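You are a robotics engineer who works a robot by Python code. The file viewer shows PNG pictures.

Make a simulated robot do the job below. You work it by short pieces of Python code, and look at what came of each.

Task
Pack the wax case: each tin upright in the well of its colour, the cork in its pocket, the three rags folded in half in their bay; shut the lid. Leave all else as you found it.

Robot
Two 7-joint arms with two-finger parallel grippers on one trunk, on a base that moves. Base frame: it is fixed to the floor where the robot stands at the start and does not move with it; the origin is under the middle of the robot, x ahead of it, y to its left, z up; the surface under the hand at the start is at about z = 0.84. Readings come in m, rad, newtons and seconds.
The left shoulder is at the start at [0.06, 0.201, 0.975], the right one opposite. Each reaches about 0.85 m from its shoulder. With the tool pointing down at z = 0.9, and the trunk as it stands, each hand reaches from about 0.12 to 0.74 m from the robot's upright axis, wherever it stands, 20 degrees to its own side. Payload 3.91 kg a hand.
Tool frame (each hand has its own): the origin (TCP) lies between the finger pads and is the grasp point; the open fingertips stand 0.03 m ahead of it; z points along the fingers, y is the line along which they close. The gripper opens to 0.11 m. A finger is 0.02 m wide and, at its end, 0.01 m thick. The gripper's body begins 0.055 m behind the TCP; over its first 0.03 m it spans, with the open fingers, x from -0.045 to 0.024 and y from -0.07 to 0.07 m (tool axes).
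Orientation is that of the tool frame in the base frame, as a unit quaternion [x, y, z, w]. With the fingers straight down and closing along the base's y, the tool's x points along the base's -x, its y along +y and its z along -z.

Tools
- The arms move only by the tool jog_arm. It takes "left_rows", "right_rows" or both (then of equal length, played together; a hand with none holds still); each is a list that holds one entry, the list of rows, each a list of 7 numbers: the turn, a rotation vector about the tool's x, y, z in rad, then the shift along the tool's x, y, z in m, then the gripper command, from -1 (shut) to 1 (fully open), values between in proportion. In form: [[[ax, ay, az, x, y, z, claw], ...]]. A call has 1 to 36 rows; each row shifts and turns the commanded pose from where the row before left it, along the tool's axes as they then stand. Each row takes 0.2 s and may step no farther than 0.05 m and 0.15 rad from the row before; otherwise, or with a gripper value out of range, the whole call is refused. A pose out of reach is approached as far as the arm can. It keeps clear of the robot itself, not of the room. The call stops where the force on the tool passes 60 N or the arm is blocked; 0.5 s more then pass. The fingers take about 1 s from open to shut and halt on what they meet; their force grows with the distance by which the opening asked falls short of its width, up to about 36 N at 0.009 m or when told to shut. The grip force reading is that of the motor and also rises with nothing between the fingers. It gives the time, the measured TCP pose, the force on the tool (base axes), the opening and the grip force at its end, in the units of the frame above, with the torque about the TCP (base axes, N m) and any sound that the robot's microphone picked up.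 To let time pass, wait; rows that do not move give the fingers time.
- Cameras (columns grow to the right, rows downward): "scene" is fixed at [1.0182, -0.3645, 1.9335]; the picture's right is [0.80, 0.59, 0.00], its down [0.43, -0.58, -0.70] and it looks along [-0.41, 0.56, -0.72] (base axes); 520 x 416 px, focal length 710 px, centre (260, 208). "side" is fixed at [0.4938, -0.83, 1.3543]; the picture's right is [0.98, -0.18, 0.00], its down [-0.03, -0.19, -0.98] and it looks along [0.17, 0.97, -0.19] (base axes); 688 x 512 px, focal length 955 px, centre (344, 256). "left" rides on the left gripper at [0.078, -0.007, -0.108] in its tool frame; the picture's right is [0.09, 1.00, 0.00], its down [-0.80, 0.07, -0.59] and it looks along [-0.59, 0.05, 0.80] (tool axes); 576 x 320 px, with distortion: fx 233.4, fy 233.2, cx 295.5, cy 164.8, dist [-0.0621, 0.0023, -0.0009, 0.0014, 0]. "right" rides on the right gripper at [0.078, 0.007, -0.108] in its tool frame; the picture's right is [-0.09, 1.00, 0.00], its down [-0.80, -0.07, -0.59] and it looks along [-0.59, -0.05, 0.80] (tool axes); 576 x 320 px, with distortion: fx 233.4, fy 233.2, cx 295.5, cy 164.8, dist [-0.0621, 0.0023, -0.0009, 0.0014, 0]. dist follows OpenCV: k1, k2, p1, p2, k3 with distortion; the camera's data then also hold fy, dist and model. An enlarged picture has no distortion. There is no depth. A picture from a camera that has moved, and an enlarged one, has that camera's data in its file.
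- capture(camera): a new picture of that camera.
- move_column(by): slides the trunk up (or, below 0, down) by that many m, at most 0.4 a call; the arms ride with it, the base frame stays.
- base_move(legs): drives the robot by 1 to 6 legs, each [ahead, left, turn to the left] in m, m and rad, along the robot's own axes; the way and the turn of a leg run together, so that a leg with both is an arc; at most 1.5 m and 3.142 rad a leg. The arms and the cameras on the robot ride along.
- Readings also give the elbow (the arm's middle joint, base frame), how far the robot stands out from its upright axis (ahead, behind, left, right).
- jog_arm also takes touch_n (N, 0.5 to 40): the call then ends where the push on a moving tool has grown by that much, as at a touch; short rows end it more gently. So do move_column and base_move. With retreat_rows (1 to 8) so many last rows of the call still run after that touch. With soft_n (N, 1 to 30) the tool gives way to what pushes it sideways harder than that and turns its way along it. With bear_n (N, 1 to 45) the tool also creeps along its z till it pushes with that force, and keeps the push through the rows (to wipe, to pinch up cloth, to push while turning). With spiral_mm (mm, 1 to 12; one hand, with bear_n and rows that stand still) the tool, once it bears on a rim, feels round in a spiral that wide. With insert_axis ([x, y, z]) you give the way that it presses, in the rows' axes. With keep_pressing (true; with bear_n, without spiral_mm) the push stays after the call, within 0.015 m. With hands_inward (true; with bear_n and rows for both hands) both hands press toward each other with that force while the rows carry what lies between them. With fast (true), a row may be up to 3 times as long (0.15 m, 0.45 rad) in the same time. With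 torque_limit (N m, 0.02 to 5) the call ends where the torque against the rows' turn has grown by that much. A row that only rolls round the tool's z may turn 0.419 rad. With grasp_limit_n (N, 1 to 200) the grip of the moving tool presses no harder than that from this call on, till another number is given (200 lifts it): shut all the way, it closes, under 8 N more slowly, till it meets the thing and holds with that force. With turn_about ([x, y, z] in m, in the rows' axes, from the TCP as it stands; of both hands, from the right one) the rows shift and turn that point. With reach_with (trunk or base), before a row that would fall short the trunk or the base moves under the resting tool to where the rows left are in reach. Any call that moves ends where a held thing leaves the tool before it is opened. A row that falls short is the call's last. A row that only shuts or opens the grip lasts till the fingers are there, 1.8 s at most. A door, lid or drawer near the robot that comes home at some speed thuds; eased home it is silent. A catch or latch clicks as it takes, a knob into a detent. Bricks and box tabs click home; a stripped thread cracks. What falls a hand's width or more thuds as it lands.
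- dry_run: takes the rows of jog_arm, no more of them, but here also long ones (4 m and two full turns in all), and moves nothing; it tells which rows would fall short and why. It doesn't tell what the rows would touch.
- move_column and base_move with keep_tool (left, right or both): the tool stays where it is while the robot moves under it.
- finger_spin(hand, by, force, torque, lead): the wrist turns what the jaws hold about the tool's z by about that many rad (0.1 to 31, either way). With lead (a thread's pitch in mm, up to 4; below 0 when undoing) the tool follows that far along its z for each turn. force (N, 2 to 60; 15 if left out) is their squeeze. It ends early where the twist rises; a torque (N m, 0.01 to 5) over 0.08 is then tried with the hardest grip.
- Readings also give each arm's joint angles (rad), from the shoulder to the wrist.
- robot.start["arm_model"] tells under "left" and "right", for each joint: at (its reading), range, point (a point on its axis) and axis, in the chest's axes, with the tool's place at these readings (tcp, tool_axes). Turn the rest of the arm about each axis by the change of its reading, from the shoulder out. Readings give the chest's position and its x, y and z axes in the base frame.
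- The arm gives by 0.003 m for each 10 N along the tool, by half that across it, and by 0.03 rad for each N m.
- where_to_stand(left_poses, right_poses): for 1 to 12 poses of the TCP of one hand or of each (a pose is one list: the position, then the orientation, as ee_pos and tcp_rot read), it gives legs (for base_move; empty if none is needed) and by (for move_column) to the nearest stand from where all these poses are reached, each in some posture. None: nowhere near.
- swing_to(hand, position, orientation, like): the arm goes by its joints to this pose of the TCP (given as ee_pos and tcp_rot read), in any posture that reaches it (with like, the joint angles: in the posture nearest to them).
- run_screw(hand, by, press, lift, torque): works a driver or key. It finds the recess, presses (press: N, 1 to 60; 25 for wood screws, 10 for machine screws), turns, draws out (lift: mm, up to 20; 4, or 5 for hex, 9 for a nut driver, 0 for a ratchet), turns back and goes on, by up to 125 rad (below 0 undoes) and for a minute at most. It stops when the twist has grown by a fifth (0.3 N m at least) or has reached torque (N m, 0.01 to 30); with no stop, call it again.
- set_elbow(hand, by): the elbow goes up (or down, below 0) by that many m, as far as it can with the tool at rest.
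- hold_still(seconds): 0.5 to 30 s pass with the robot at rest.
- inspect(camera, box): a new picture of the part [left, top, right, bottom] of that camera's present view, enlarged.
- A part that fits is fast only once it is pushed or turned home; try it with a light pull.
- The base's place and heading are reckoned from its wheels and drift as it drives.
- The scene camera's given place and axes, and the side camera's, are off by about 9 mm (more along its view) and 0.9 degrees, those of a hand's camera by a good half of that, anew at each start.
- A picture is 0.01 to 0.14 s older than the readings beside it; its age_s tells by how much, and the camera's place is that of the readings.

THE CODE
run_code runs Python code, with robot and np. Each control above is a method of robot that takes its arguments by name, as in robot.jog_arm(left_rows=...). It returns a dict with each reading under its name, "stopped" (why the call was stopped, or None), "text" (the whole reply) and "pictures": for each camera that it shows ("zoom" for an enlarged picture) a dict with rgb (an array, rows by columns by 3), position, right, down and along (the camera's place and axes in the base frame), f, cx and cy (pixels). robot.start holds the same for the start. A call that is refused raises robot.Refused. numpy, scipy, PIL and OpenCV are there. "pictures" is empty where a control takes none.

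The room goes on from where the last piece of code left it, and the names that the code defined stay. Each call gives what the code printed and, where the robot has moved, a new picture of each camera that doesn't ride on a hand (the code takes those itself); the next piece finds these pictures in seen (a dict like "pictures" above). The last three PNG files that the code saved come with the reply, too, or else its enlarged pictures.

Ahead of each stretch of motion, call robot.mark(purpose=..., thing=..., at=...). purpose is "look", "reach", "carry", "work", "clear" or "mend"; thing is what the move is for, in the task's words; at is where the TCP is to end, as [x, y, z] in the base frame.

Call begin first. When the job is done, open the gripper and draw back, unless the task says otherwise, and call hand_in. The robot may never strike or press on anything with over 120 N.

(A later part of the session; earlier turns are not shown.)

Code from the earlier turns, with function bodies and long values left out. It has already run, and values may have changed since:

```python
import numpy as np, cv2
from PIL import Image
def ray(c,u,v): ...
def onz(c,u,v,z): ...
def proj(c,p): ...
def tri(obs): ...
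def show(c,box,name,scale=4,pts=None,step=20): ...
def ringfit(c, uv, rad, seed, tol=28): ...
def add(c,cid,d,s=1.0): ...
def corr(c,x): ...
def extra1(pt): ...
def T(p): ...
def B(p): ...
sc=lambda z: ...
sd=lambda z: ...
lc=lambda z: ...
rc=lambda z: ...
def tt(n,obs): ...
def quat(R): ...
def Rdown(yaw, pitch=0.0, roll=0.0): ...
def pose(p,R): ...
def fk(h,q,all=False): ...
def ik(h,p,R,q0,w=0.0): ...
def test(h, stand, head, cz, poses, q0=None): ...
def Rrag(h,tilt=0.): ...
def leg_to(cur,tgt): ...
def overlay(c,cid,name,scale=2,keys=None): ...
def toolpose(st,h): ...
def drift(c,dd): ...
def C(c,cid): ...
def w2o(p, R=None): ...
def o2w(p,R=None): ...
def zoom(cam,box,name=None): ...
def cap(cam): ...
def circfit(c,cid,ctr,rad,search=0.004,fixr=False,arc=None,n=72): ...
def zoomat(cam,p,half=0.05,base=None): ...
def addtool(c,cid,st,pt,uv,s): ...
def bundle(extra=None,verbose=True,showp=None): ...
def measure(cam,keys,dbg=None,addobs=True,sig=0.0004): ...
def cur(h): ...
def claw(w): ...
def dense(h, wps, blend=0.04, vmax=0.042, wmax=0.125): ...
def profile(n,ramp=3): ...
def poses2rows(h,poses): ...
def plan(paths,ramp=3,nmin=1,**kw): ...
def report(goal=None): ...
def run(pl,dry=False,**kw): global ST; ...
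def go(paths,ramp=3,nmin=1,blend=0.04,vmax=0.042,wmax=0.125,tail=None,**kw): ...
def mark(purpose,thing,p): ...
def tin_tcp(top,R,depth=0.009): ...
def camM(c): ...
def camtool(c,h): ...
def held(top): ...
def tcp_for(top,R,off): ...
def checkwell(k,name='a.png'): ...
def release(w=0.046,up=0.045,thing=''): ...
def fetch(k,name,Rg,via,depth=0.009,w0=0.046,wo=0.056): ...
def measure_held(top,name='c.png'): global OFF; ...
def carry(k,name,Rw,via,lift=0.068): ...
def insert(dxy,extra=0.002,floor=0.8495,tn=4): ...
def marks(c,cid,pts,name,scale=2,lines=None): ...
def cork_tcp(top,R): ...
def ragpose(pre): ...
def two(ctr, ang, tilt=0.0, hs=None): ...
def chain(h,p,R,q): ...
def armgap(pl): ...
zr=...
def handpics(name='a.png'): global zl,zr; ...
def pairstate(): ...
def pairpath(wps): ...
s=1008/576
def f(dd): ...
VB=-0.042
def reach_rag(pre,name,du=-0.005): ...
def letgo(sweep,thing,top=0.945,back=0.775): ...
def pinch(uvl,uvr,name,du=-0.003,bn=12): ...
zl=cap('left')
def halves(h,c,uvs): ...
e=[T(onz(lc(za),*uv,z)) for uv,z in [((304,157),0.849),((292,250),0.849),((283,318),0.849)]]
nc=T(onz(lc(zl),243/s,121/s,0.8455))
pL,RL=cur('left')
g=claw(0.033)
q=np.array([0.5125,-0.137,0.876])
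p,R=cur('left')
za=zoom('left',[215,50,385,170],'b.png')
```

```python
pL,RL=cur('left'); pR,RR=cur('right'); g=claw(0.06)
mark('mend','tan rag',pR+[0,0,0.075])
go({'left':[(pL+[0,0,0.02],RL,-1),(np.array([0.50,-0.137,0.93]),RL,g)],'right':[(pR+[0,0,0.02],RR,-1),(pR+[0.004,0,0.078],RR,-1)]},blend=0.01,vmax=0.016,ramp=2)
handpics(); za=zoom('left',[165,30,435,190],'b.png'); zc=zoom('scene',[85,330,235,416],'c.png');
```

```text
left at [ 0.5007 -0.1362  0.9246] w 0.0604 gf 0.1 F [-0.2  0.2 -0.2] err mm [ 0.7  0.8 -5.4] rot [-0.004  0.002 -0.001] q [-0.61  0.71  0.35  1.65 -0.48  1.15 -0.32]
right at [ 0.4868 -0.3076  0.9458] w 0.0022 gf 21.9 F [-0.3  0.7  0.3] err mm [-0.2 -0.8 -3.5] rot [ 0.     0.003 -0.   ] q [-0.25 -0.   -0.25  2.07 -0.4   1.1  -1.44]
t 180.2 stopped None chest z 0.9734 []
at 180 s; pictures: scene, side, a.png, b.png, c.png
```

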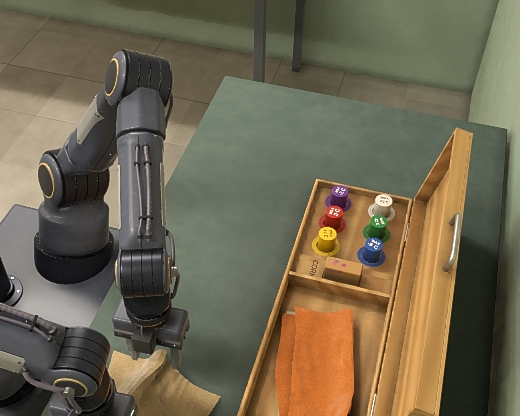

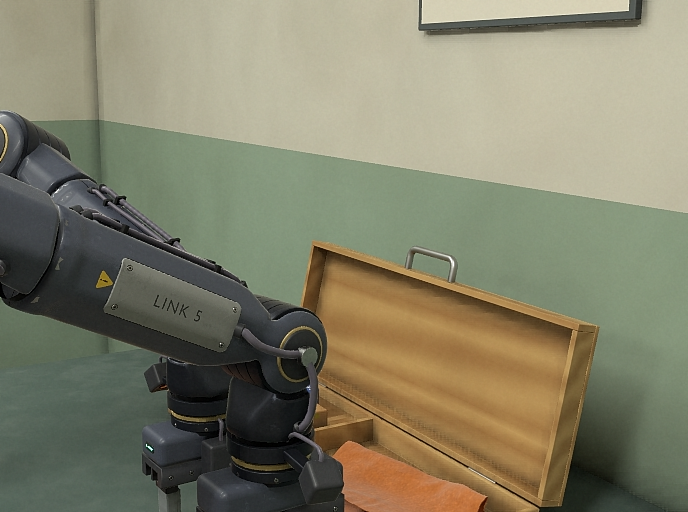

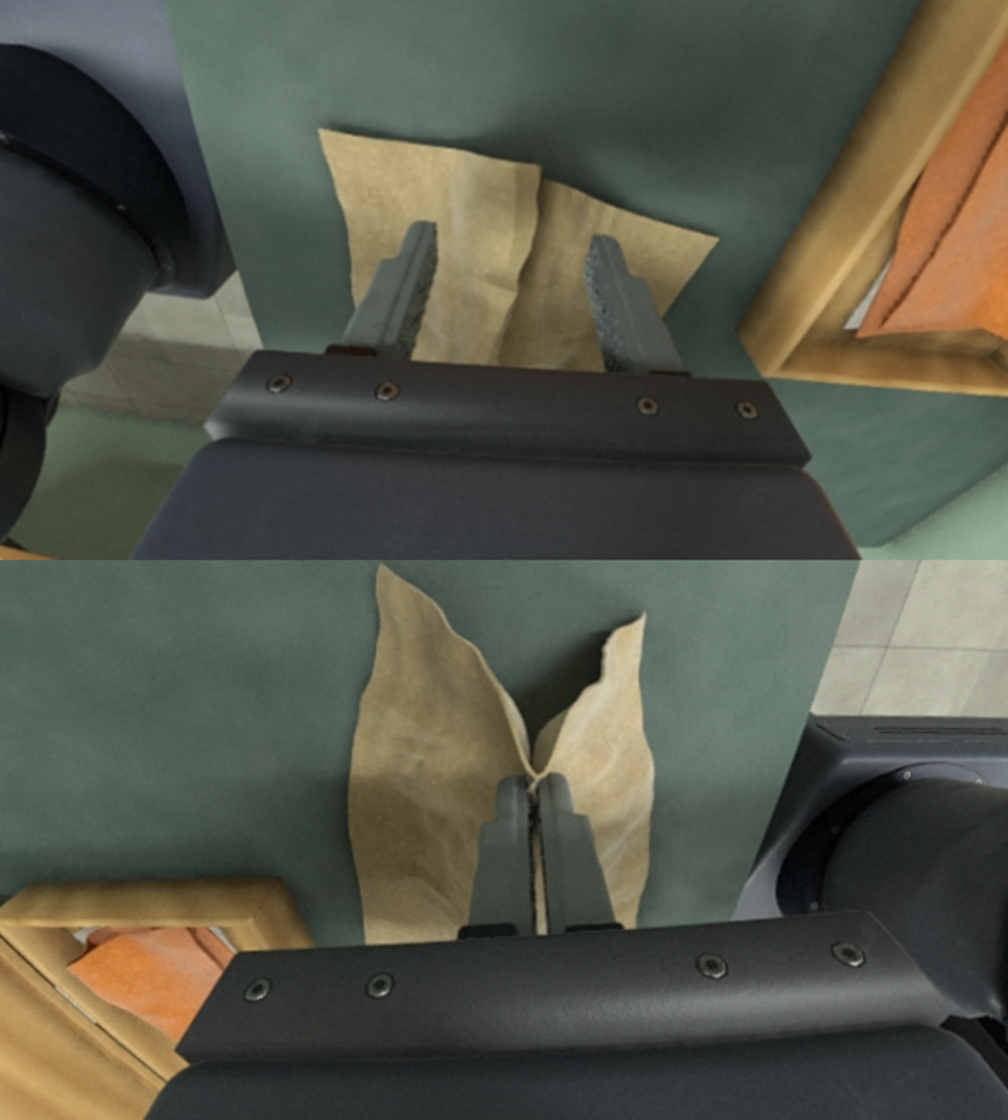

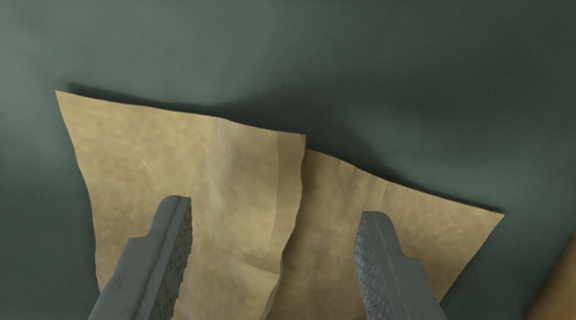

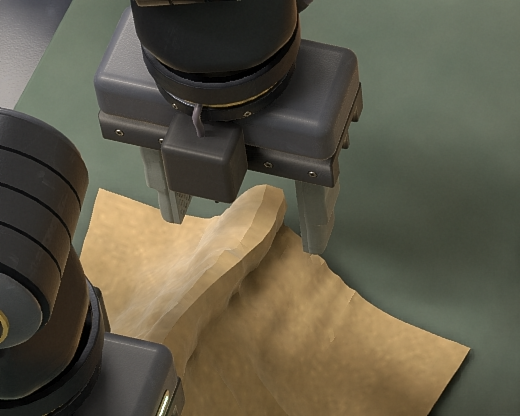

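```python
nc=T(onz(lc(za),55,90,0.8455)); fc=T(onz(lc(za),505,213,0.8455)); print(nc,fc,np.linalg.norm(nc-fc))
tt('near corner',[(lc(za),55,90),(sc(zc),99,189)]); tt('far corner',[(lc(za),505,213),(sc(zc),470,348)])
tt('crest',[(lc(za),305,135),(sc(zc),285,197)]); tt('crest top',[(lc(za),278,131),(sc(zc),266,185)])
for n,uv in [('near base',(212,117)),('near base in',(205,230)),('near base in',(205,310)),('far emerge',(308,149))]: print(n,T(onz(lc(za),*uv,0.8455)))
for uv in [(285,224),(240,290),(215,330)]: print('far base (scene)',T(onz(sc(zc),*uv,0.8455)))
print('near edge',[T(onz(lc(za),*uv,0.8455)) for uv in [(75,150),(92,210),(95,280)]],'far edge',[T(onz(lc(za),*uv,0.8455)) for uv in [(470,265),(442,302)]])
```

```text
[ 0.4052 -0.1147  0.8455] [ 0.6138 -0.1423  0.8455] 0.21044703989427158
near corner [ 0.4043 -0.115   0.8446] [0.0005 0.0005]
far corner [ 0.6141 -0.1439  0.8434] [0.0012 0.0012]
crest [ 0.5064 -0.1085  0.8749] [0.0012 0.0012]
crest top [ 0.4961 -0.1071  0.8788] [0.0012 0.0012]
near base [ 0.47   -0.1164  0.8455]
near base in [ 0.4695 -0.1735  0.8455]
near base in [ 0.472  -0.2274  0.8455]
far emerge [ 0.5131 -0.1244  0.8455]
far base (scene) [ 0.5023 -0.1071  0.8455]
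far base (scene) [ 0.4947 -0.1486  0.8455]
far base (scene) [ 0.4912 -0.1727  0.8455]
near edge [array([ 0.4101, -0.14  ,  0.8455]), array([ 0.4144, -0.1701,  0.8455]), array([ 0.4115, -0.2144,  0.8455])] far edge [array([ 0.6094, -0.1746,  0.8455]), array([ 0.604 , -0.2015,  0.8455])]
at 180 s; pictures: none, as the robot has not moved
```

```python
def curvetri(c1,poly1,c2,pts2):
    P1_=np.array(poly1,float); ds=np.concatenate([np.linspace(P1_[i],P1_[i+1],30) for i in range(len(P1_)-1)])
    for uv in pts2:
        best=min((tri([(c1,*a),(c2,*uv)]) for a in ds),key=lambda r:r[1][0]); print(T(best[0]),round(best[1][0],4))
print('tip line'); curvetri(lc(za),[(305,135),(299,200),(296,228),(283,255),(281,280),(268,319)],sc(zc),[(284,215),(262,255),(240,277),(215,305),(190,345)])
print('top line'); curvetri(lc(za),[(278,131),(275,200),(277,245),(275,280),(262,319)],sc(zc),[(266,195),(245,235),(225,262),(195,300)])
show(zc,(120,160,360,400),'a.png',scale=4); show(za,(180,100,400,320),'b.png',scale=4)
```

```text
tip line
[ 0.5085 -0.1186  0.8746] 0.0
[ 0.5089 -0.1473  0.8832] 0.0
[ 0.5062 -0.1665  0.8927] 0.0001
[ 0.5026 -0.1843  0.8944] 0.0016
[ 0.4996 -0.1993  0.8803] 0.0061
top line
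[ 0.4981 -0.1149  0.8824] 0.0001
[ 0.5028 -0.1496  0.9021] 0.0
[ 0.5009 -0.1688  0.9075] 0.0
[ 0.4966 -0.1848  0.8959] 0.0051
at 180 s; pictures: a.png, b.png
```

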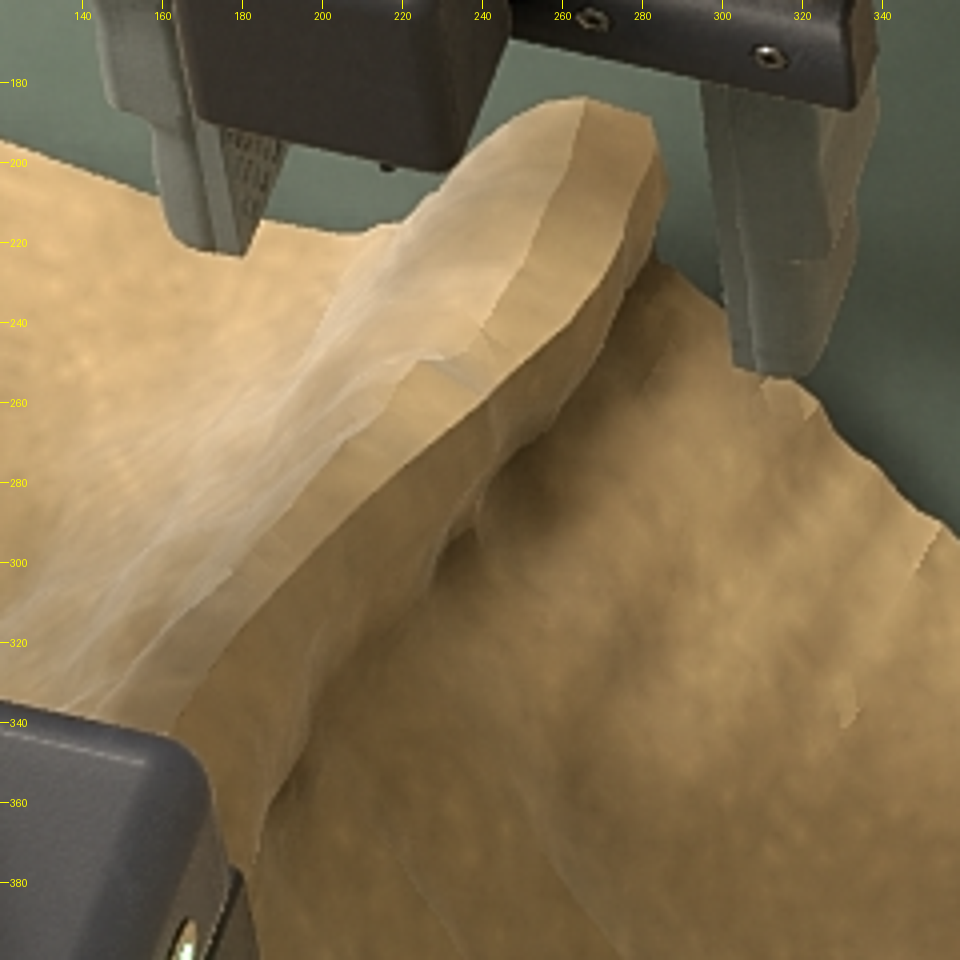

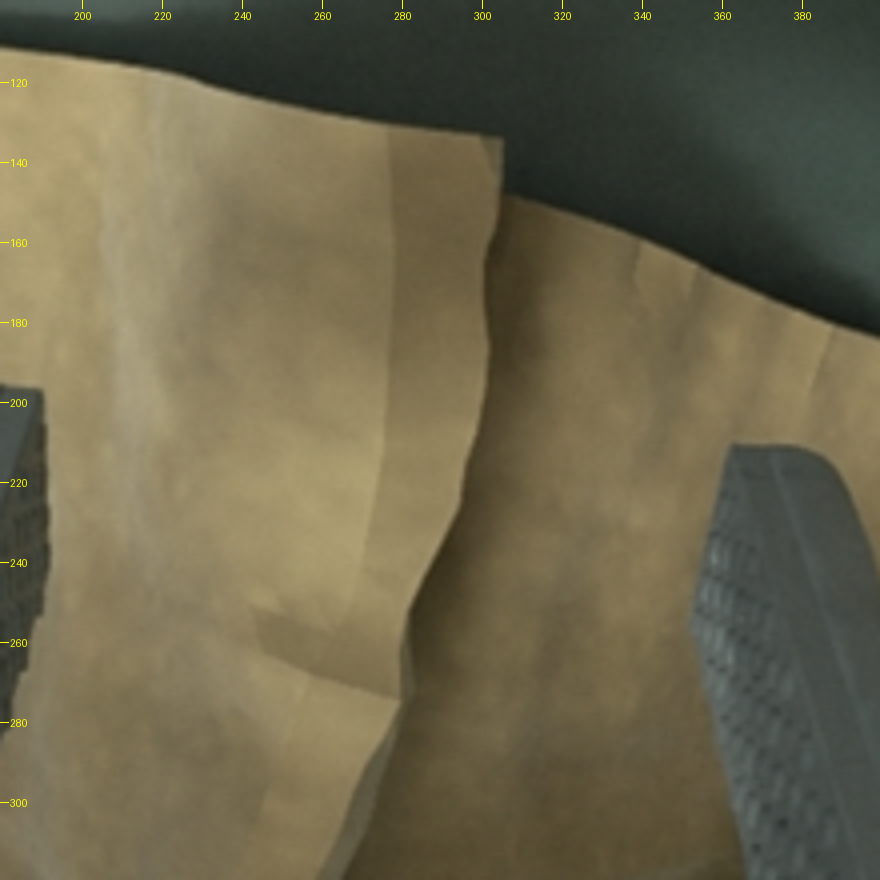

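```python
pL,RL=cur('left'); pR,RR=cur('right'); g=claw(0.022); q=np.array([0.504,-0.146,0.876])
mark('mend','tan rag',q)
L_=[(np.array([0.502,-0.141,0.926]),RL,g),(q+[-0.001,0,0.046],RL,g),(q+[-0.001,0,0.036],RL,g),(q+[0,0,0.024],RL,g),(q+[0.001,0,0.013],RL,g),(q+[0.002,0,0.004],RL,g),(q+[0.002,0,0],RL,g)]
R_=[(pR-[0,0,dz],RR,-1) for dz in (0,0,0.002,0.006,0.011,0.014,0.015)]
run({'left':L_,'right':R_})
zl=cap('left'); za=zoom('left',[215,50,385,170],'b.png'); zc=zoom('scene',[85,330,235,416],'c.png');
```

```text
left at [ 0.5059 -0.1459  0.8764] w 0.0225 gf 0.2 F [-0.2  0.2  0.1] err mm [-0.1  0.1  0.4] rot [ 0.004 -0.002 -0.   ] q [-0.61  0.81  0.31  1.67 -0.53  1.04 -0.29]
right at [ 0.4867 -0.3076  0.9315] w 0.0022 gf 21.7 F [0.4 0.7 0. ] err mm [-0.1 -0.1  0.7] rot [0. 0. 0.] q [-0.24  0.02 -0.26  2.1  -0.4   1.05 -1.45]
t 182.0 stopped None chest z 0.9734 []
at 182 s; pictures: scene, side, b.png, c.png
```

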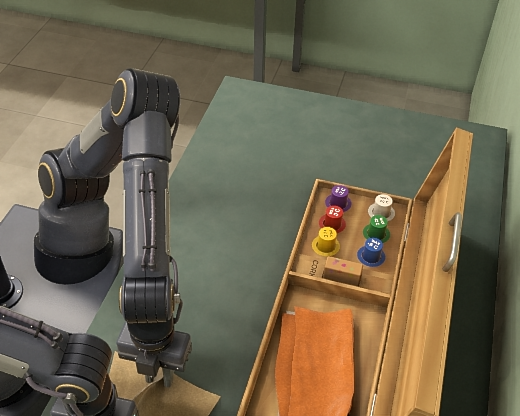

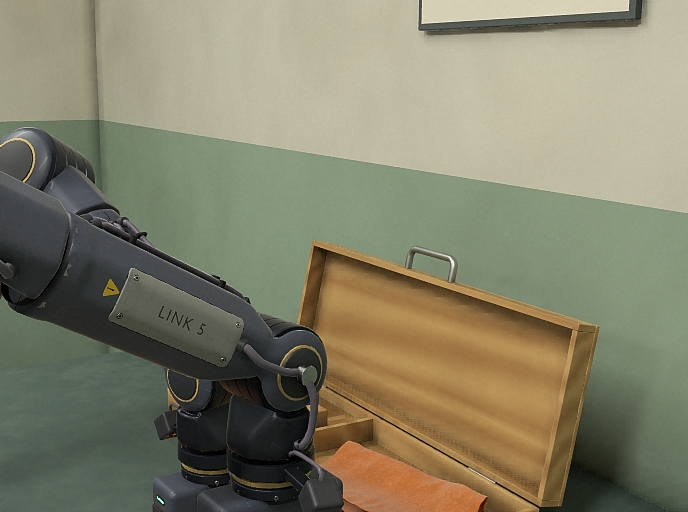

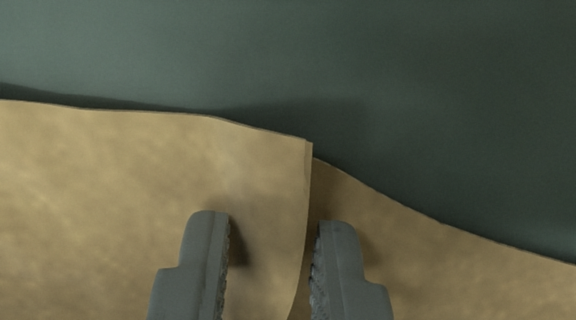

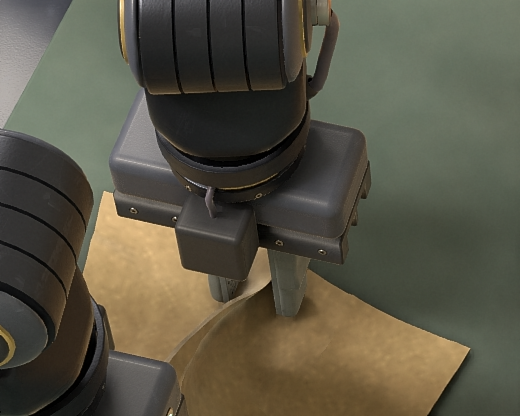

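```python
p,R=cur('left')
run({'left':[(p,R,g)]*2+[(p,R,-1)]},bear_n=7,grasp_limit_n=25)
handpics(); za=zoom('left',[135,40,465,200],'b.png'); zc=zoom('scene',[85,330,235,416],'c.png');
```

```text
left at [ 0.5045 -0.1471  0.8727] w 0.0025 gf 27.6 F [-3.4 -1.5  6.9] err mm [-1.4 -1.2 -3.7] rot [-0.003  0.    -0.002] q [-0.62  0.82  0.31  1.67 -0.53  1.02 -0.29]
t 184.2 stopped None chest z 0.9734 []
at 184 s; pictures: scene, side, a.png, b.png, c.png
```

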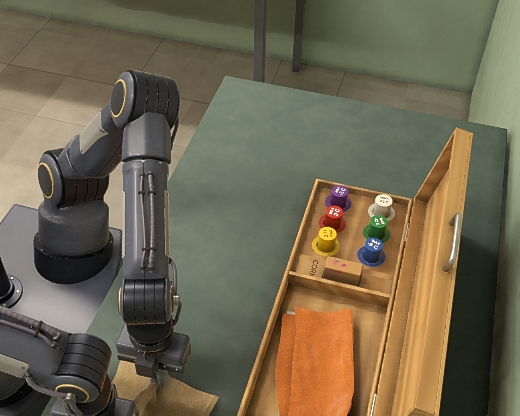

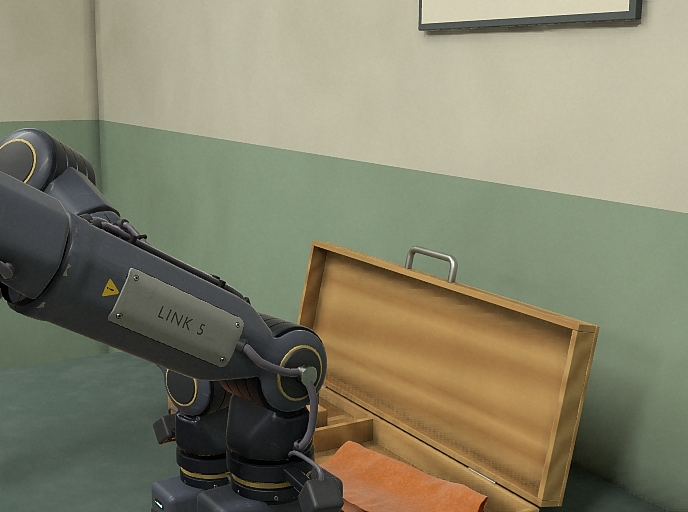

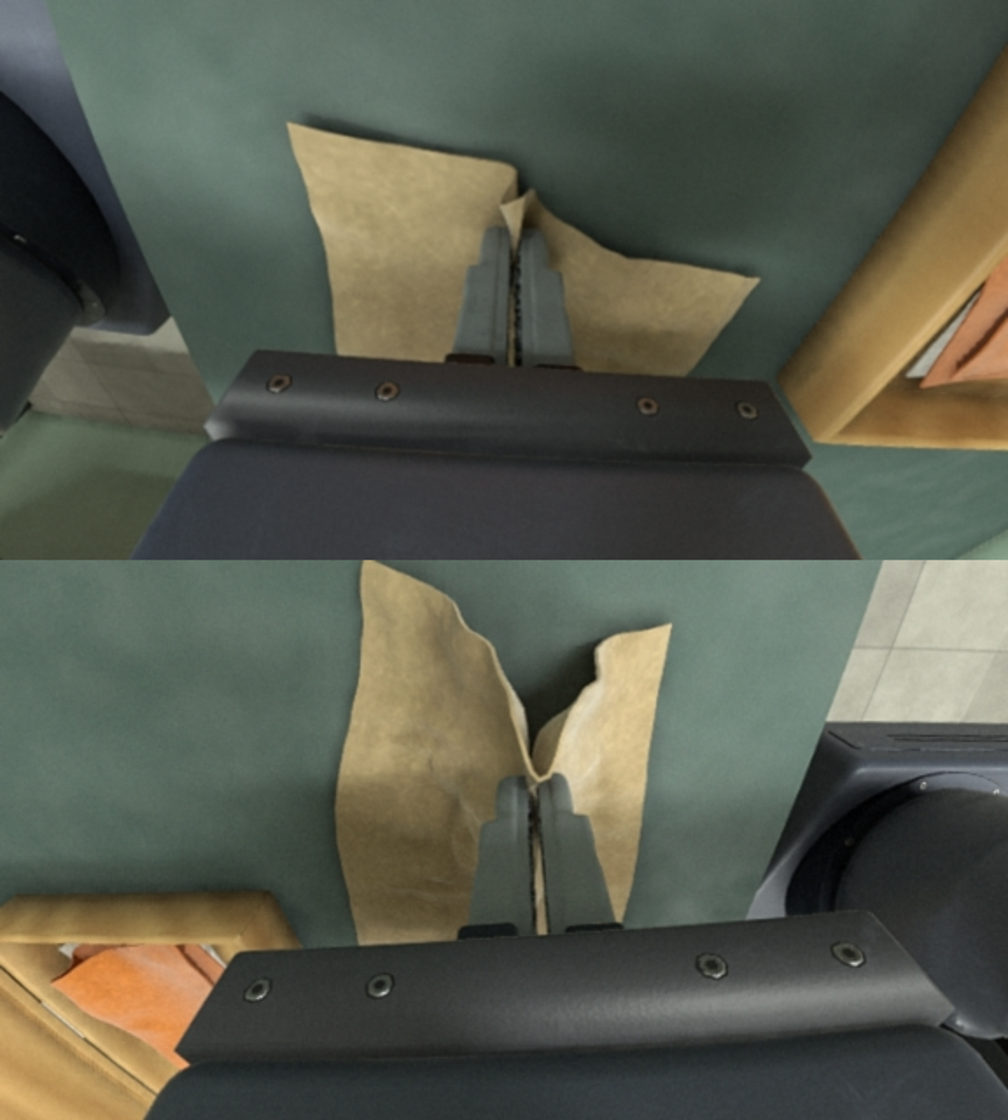

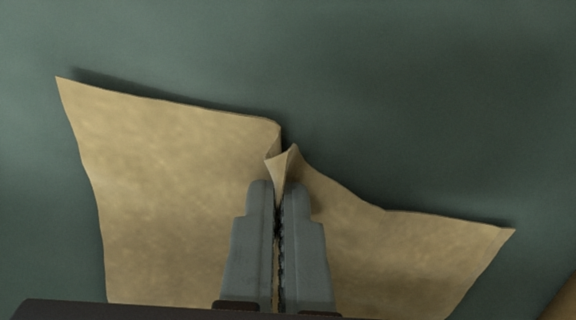

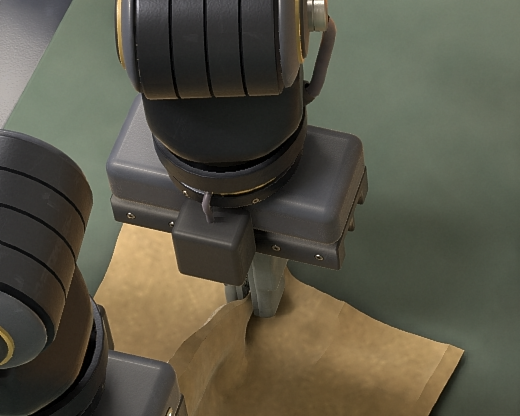

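```python
c0,a0,hs0=pairstate(); print(c0,a0,hs0)
paths=pairpath([([c0[0],c0[1],0.995],a0*0.5,0,0.085,-1),([0.585,VB,0.997],0,0,0.085,-1)])
mark('carry','tan rag',[0.79,0.04,0.91])
go(paths,blend=0.05,vmax=0.025)
handpics(); z3=zoom('side',[160,360,340,512],'b.png'); zb=zoom('scene',[150,290,280,416],'c.png');
```

```text
[ 0.4955 -0.2275  0.8721] -0.11054828499077048 0.0859351628280248
left at [0.5854 0.0441 1.0247] w 0.0025 gf 21.7 F [-0.2 -0.  -0.2] err mm [ 0.4  1.1 -2.3] rot [-0.001 -0.006  0.   ] q [-0.25  0.4   0.32  1.55 -0.43  1.41 -0.9 ]
right at [ 0.5851 -0.1269  1.0257] w 0.0022 gf 22.5 F [-0.3  0.7  0.5] err mm [ 0.1  0.1 -1.3] rot [-0.005  0.004  0.   ] q [-0.5   0.39 -0.01  1.54 -0.31  1.39 -1.  ]
t 188.7 stopped None chest z 0.9734 []
at 189 s; pictures: scene, side, a.png, b.png, c.png
```

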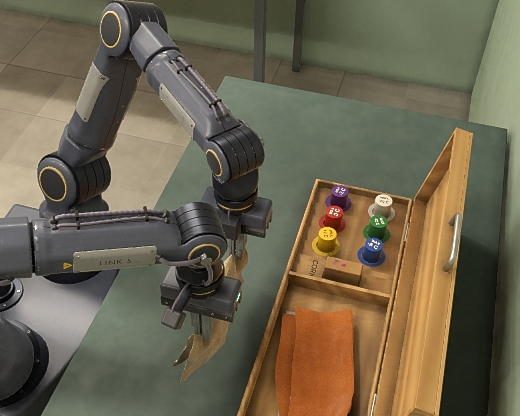

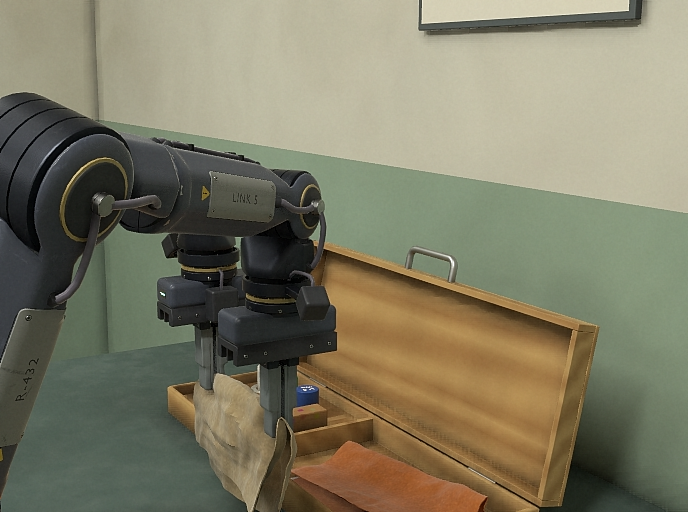

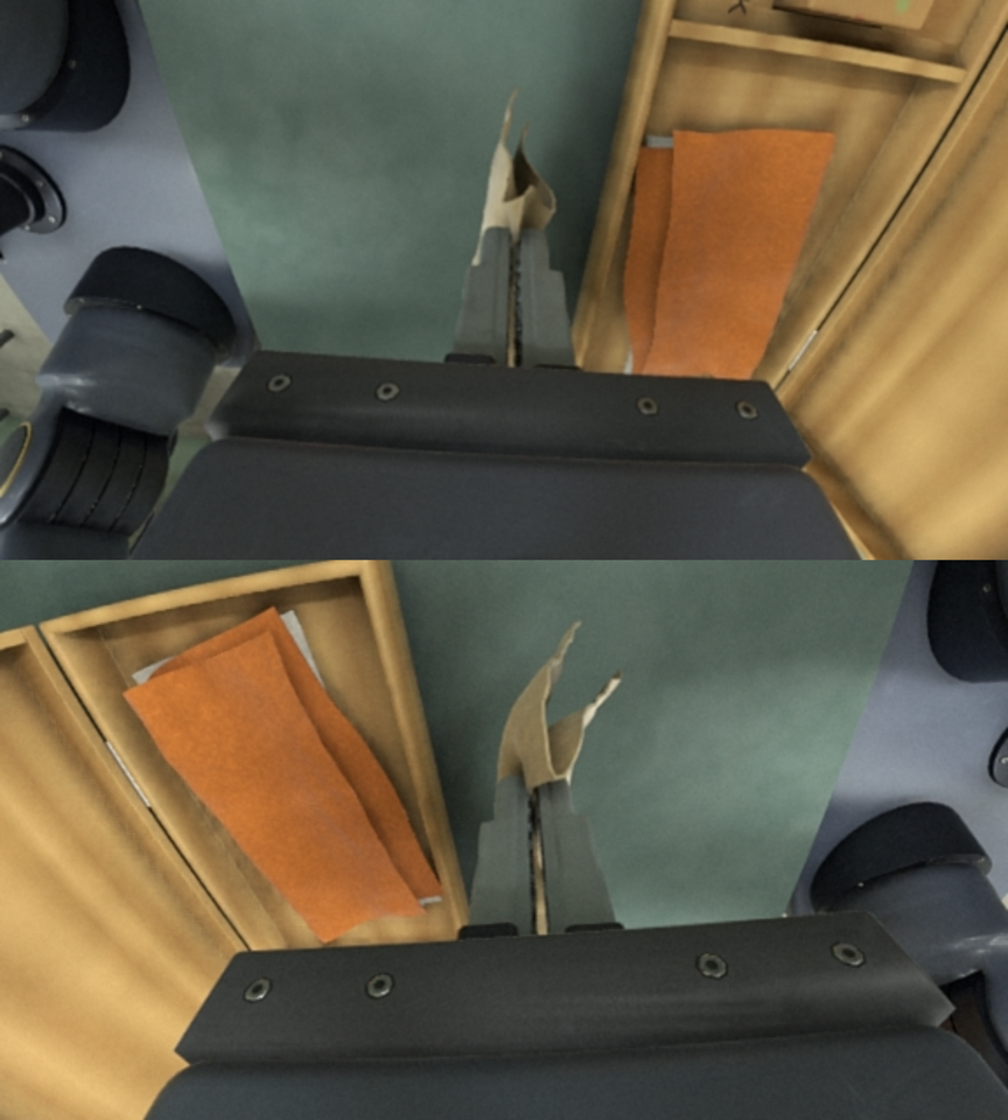

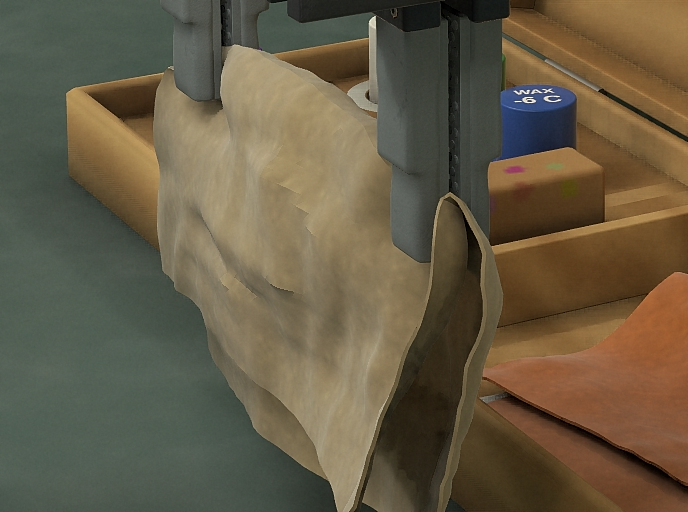

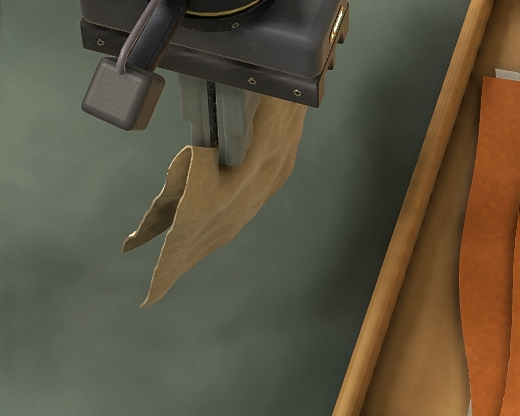

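```python
tt('near right',[(rc(zr),621/s,113/s),(sc(zb),123,251)]); tt('far right',[(rc(zr),580/s,61/s),(sc(zb),140,307)])
tt('near left',[(lc(zl),517/s,88/s),(sd(z3),162,271)])
for uv in [(174,288),(201,310),(211,358),(254,428)]: tt('far left? %s'%(uv,),[(lc(zl),526/s,125/s),(sd(z3),*uv)])
o,d=ray(lc(zl),526/s,125/s)
for z in (0.91,0.90,0.89,0.88,0.87): p=o+d*(z-o[2])/d[2]; print(T(p),proj(sd(z3),p))
zc=zoom('scene',[195,225,285,310],'a.png'); z4=zoom('side',[175,420,275,512],'b.png')
```

```text
near right [ 0.5329 -0.1455  0.9031] [0.0001 0.0001]
far right [ 0.5532 -0.1724  0.9035] [0.0011 0.0011]
near left [0.583  0.0898 0.9125] [0.0011 0.0011]
far left? (174, 288) [0.5854 0.0733 0.9123] [0.0053 0.0053]
far left? (201, 310) [0.5896 0.0696 0.9035] [0.0013 0.0013]
far left? (211, 358) [0.5908 0.0651 0.8866] [0.0009 0.0009]
far left? (254, 428) [0.5972 0.0563 0.8606] [0.0045 0.0045]
[0.5905 0.0708 0.91  ] [205.1283 290.6025]
[0.591  0.0682 0.9   ] [209.8899 319.0805]
[0.5915 0.0656 0.89  ] [214.6517 347.5593]
[0.592 0.063 0.88 ] [219.4135 376.0387]
[0.5925 0.0604 0.87  ] [224.1755 404.5188]
at 189 s; pictures: a.png, b.png
```

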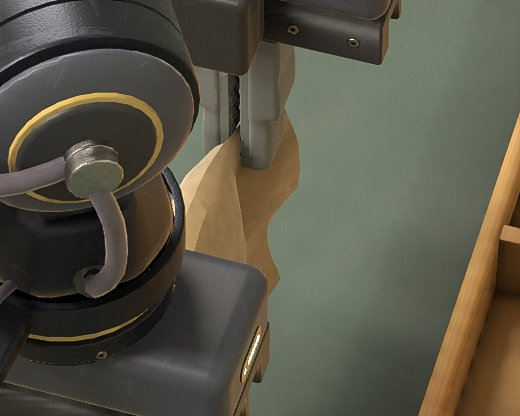

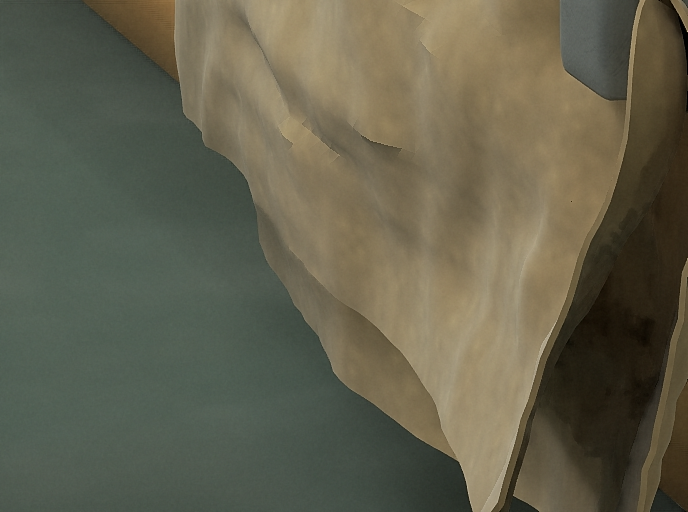

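```python
c0,a0,hs0=pairstate(); hs=hs0; A=-0.03
paths=pairpath([([0.655,VB,0.958],A/2,0,hs,-1),([0.735,VB,0.925],A,0,hs,-1),([0.78,VB,0.902],A,0,hs,-1),([0.789,VB,0.880],A,0,hs,-1)])
go(paths,blend=0.04,vmax=0.02)
handpics(); zoom('side',[260,400,520,512],'b.png');
```

```text
left at [0.7916 0.0452 0.9092] w 0.0025 gf 22.1 F [-0.1  0.1  0. ] err mm [ 0.   1.7 -0.8] rot [0.001 0.003 0.003] q [-0.18  1.06  0.23  0.76 -0.54  1.47 -1.19]
right at [ 0.7869 -0.1266  0.9105] w 0.0022 gf 22.1 F [0.1 1.  0.8] err mm [0.5 0.9 0.5] rot [ 0.003 -0.005 -0.002] q [-0.29  1.03 -0.05  0.8  -0.3   1.41 -1.22]
t 192.4 stopped None chest z 0.9734 []
at 192 s; pictures: scene, side, a.png, b.png
```

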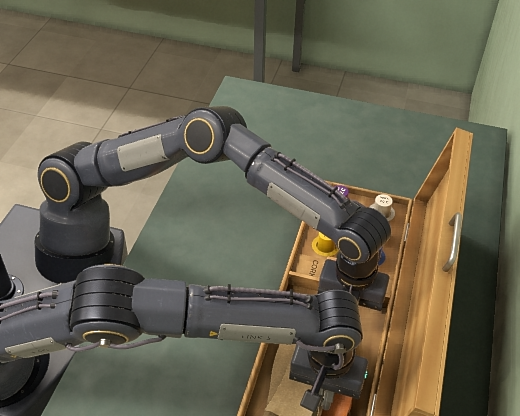

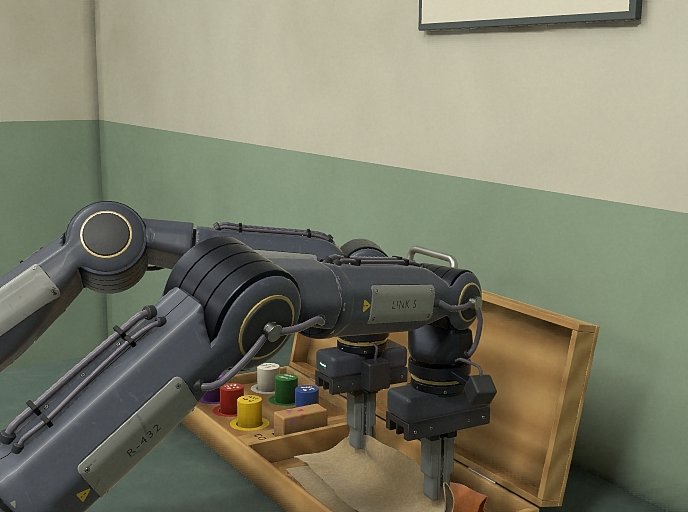

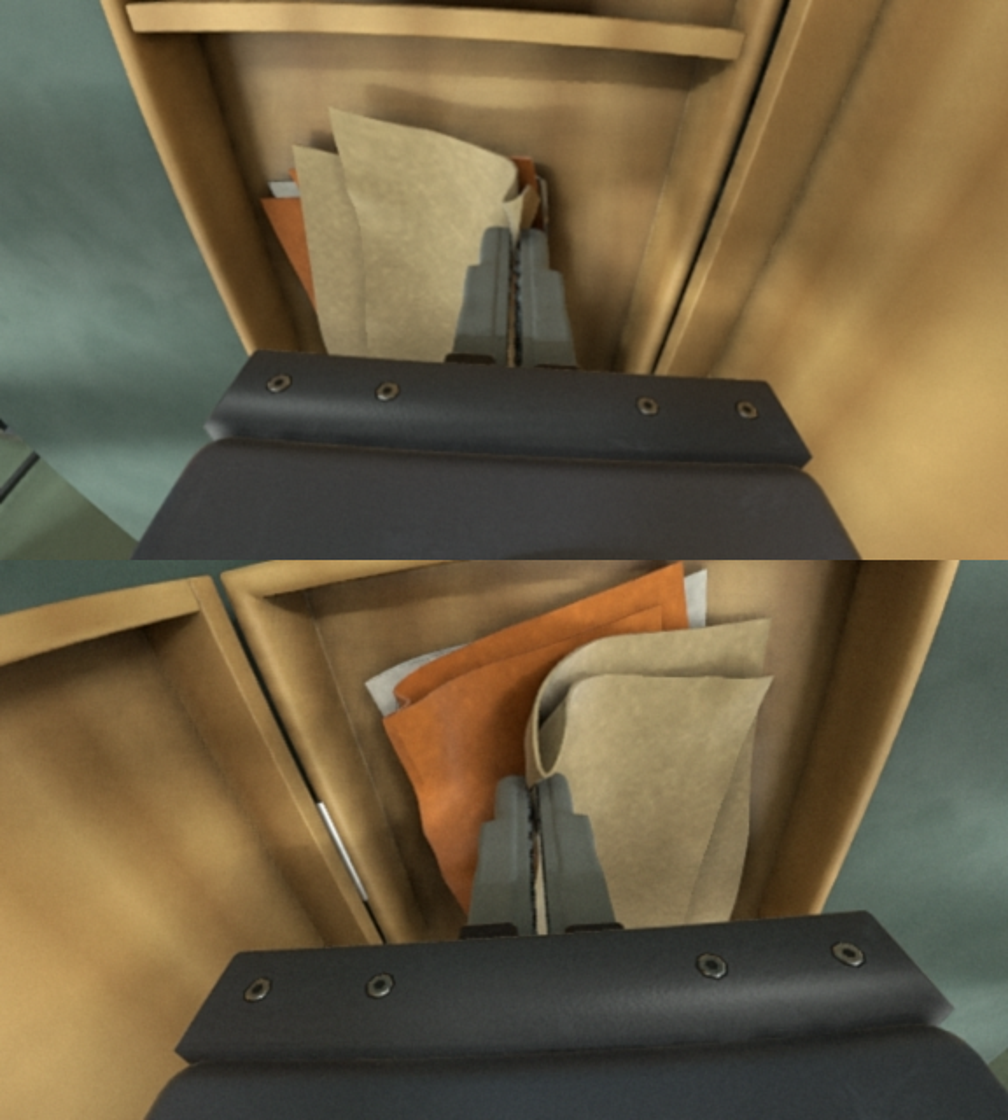

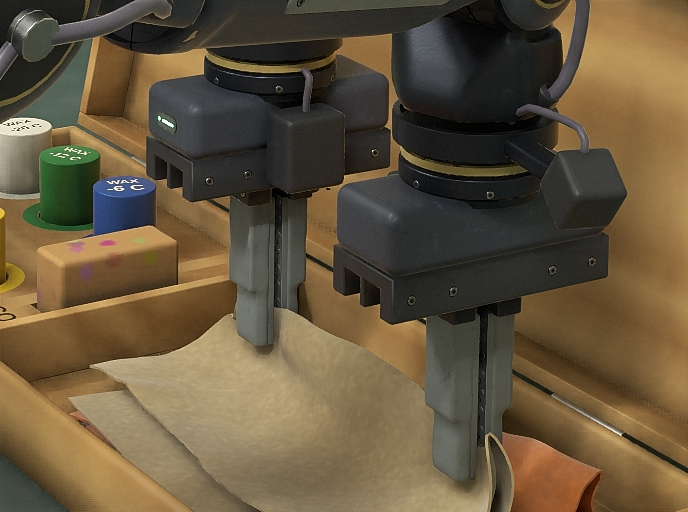

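```python
zs=zoom('side',[260,400,520,512])
tt('top L',[(lc(zl),330/s,106/s),(sd(zs),91,366)]); tt('bot L',[(lc(zl),292/s,145/s),(sd(zs),69,397)])
za=zoom('right',[290,10,470,110],'a.png'); zc=zoom('scene',[245,340,340,416],'b.png')
for z in (0.853,0.858,0.863): print(z,'top R',T(onz(rc(zr),774/s,116/s,z)),'bot R',T(onz(rc(zr),769/s,58/s,z)))
```

```text
top L [0.7192 0.0927 0.861 ] [0.0004 0.0004]
bot L [0.698  0.0754 0.8559] [0.0004 0.0004]
0.853 top R [ 0.6909 -0.1525  0.853 ] bot R [ 0.697 -0.173  0.853]
0.858 top R [ 0.6938 -0.154   0.858 ] bot R [ 0.6996 -0.1739  0.858 ]
0.863 top R [ 0.6966 -0.1555  0.863 ] bot R [ 0.7023 -0.1748  0.863 ]
at 192 s; pictures: a.png, b.png
```

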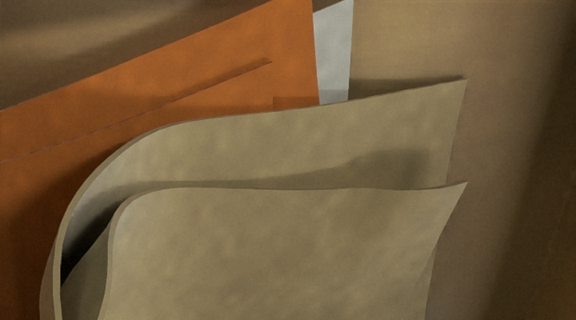

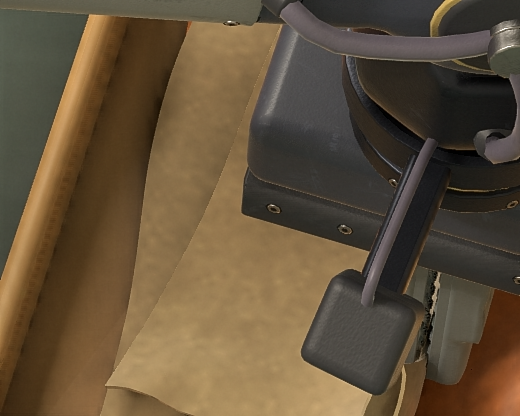

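```python
pl=letgo({'left':0.022,'right':0.026},'tan rag',top=0.955); run(pl,dry=True); run(pl)
handpics(); za=zoom('left',[180,20,380,130],'b.png'); zb=zoom('right',[205,0,425,125],'c.png')
```

```text
10 rows every row is in reach
left at [0.7753 0.0443 0.9853] w 0.0236 gf 0.0 F [0.2 0.5 0.1] err mm [ 0.3 -0.9  0.3] rot [0. 0. 0.] q [-0.24  0.97  0.23  0.7  -0.52  1.62 -1.2 ]
right at [ 0.7754 -0.127   0.9852] w 0.0243 gf 0.1 F [-0.3  0.9  0.4] err mm [ 0.4 -0.4  0.2] rot [-0.002 -0.001 -0.   ] q [-0.34  0.96 -0.05  0.7  -0.29  1.58 -1.23]
t 194.9 stopped None chest z 0.9734 []
at 195 s; pictures: scene, side, a.png, b.png, c.png
```

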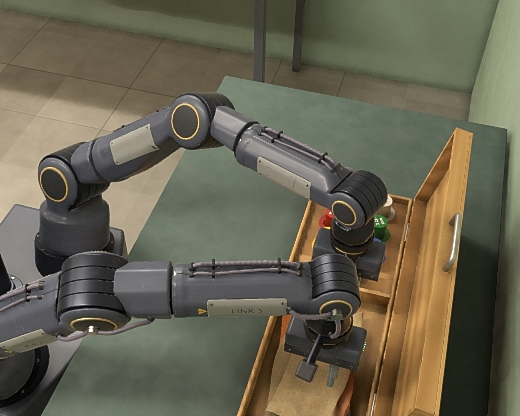

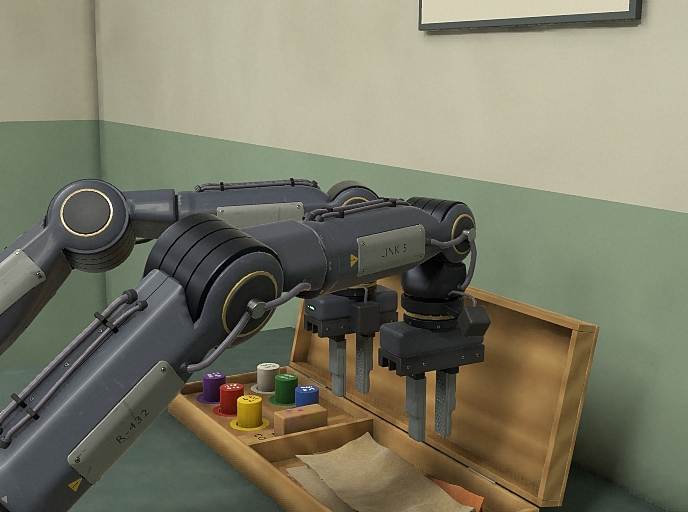

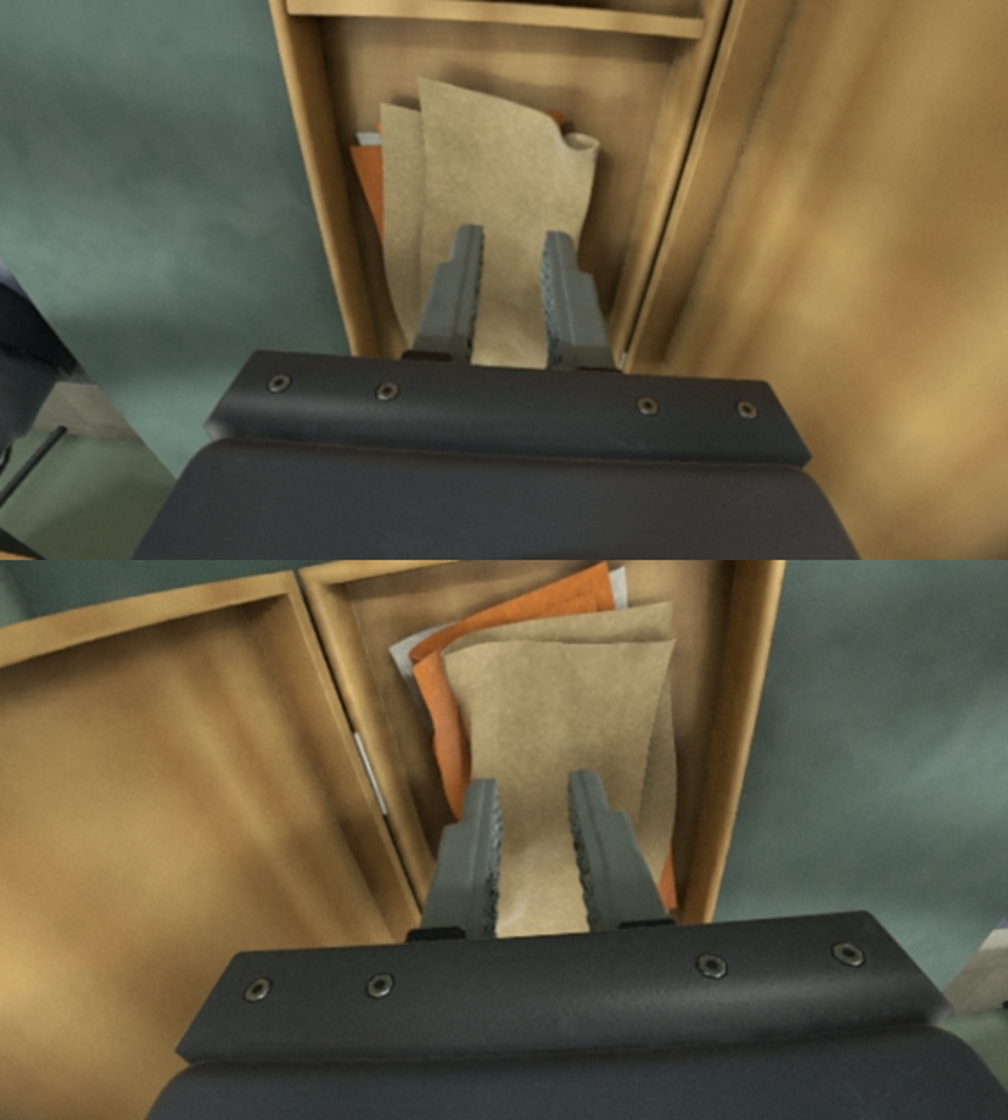

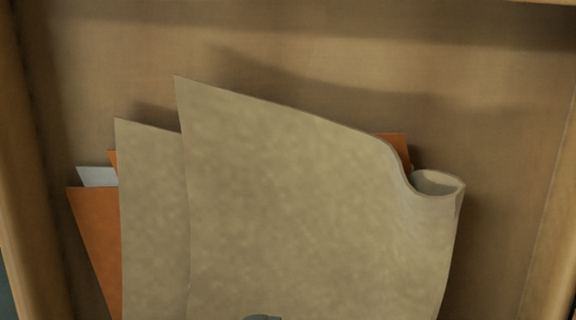

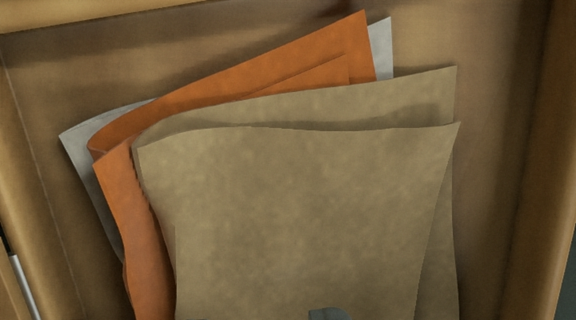

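```python
zs=zoom('side',[265,400,505,512],'a.png'); zc=zoom('scene',[255,335,365,416],'b.png')
z5=zoom('right',[225,30,345,150],'c.png')
```

```text
at 195 s; pictures: a.png, b.png, c.png
```

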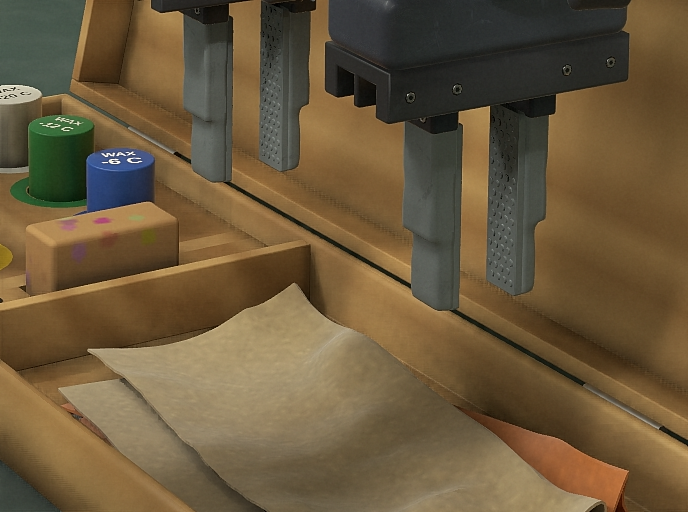

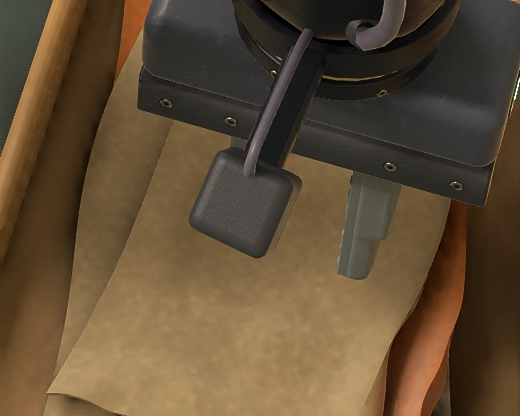

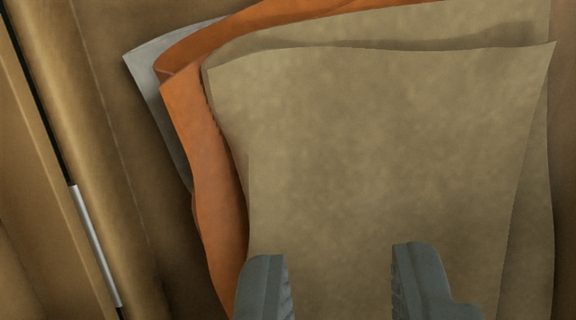

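```python
a_=tt('top L',[(lc(za),174,74),(sd(zs),88,350)]); b_=tt('bot L',[(lc(za),114,117),(sd(zs),58,388)]); print(np.linalg.norm((a_-b_)[:2]))
tt('top R',[(rc(zb),460,122),(sc(zc),47,394)]); print('bot R',T(onz(rc(zb),457,65,0.855)))
tt('fold L peak',[(lc(za),458,192),(sd(zs),294,283)]); tt('fold R',[(rc(zb),137,149),(sd(zs),600,502)])
print('orange top L',T(onz(lc(za),107,150,0.856)),'orange bot L',T(onz(lc(za),66,187,0.854)),'white',T(onz(lc(za),76,167,0.852)))
print('orange top R',T(onz(rc(zb),348,54,0.858)),'orange bot R',T(onz(rc(zb),366,10,0.855)),'white',T(onz(rc(zb),391,16,0.853)))
z6=zoom('left',[285,50,381,104]); Image.fromarray(z6['rgb']).resize((1152,640),Image.BICUBIC).save('a.png'); z7=zoom('side',[310,415,425,500],'b.png')
```

```text
top L [0.7208 0.0916 0.863 ] [0.0006 0.0006]
bot L [0.6971 0.0755 0.8558] [0.0006 0.0006]
0.028606343844322837
top R [ 0.694  -0.1548  0.8535] [0.0001 0.0001]
bot R [ 0.6974 -0.1735  0.855 ]
fold L peak [0.8155 0.0664 0.8854] [0.0007 0.0007]
fold R [ 0.8114 -0.1641  0.8738] [0.0003 0.0003]
orange top L [0.6936 0.064  0.856 ] orange bot L [0.6757 0.0491 0.854 ] white [0.6799 0.0561 0.852 ]
orange top R [ 0.7357 -0.1818  0.858 ] orange bot R [ 0.7292 -0.1933  0.855 ] white [ 0.7204 -0.1905  0.853 ]
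at 195 s; pictures: a.png, b.png
```

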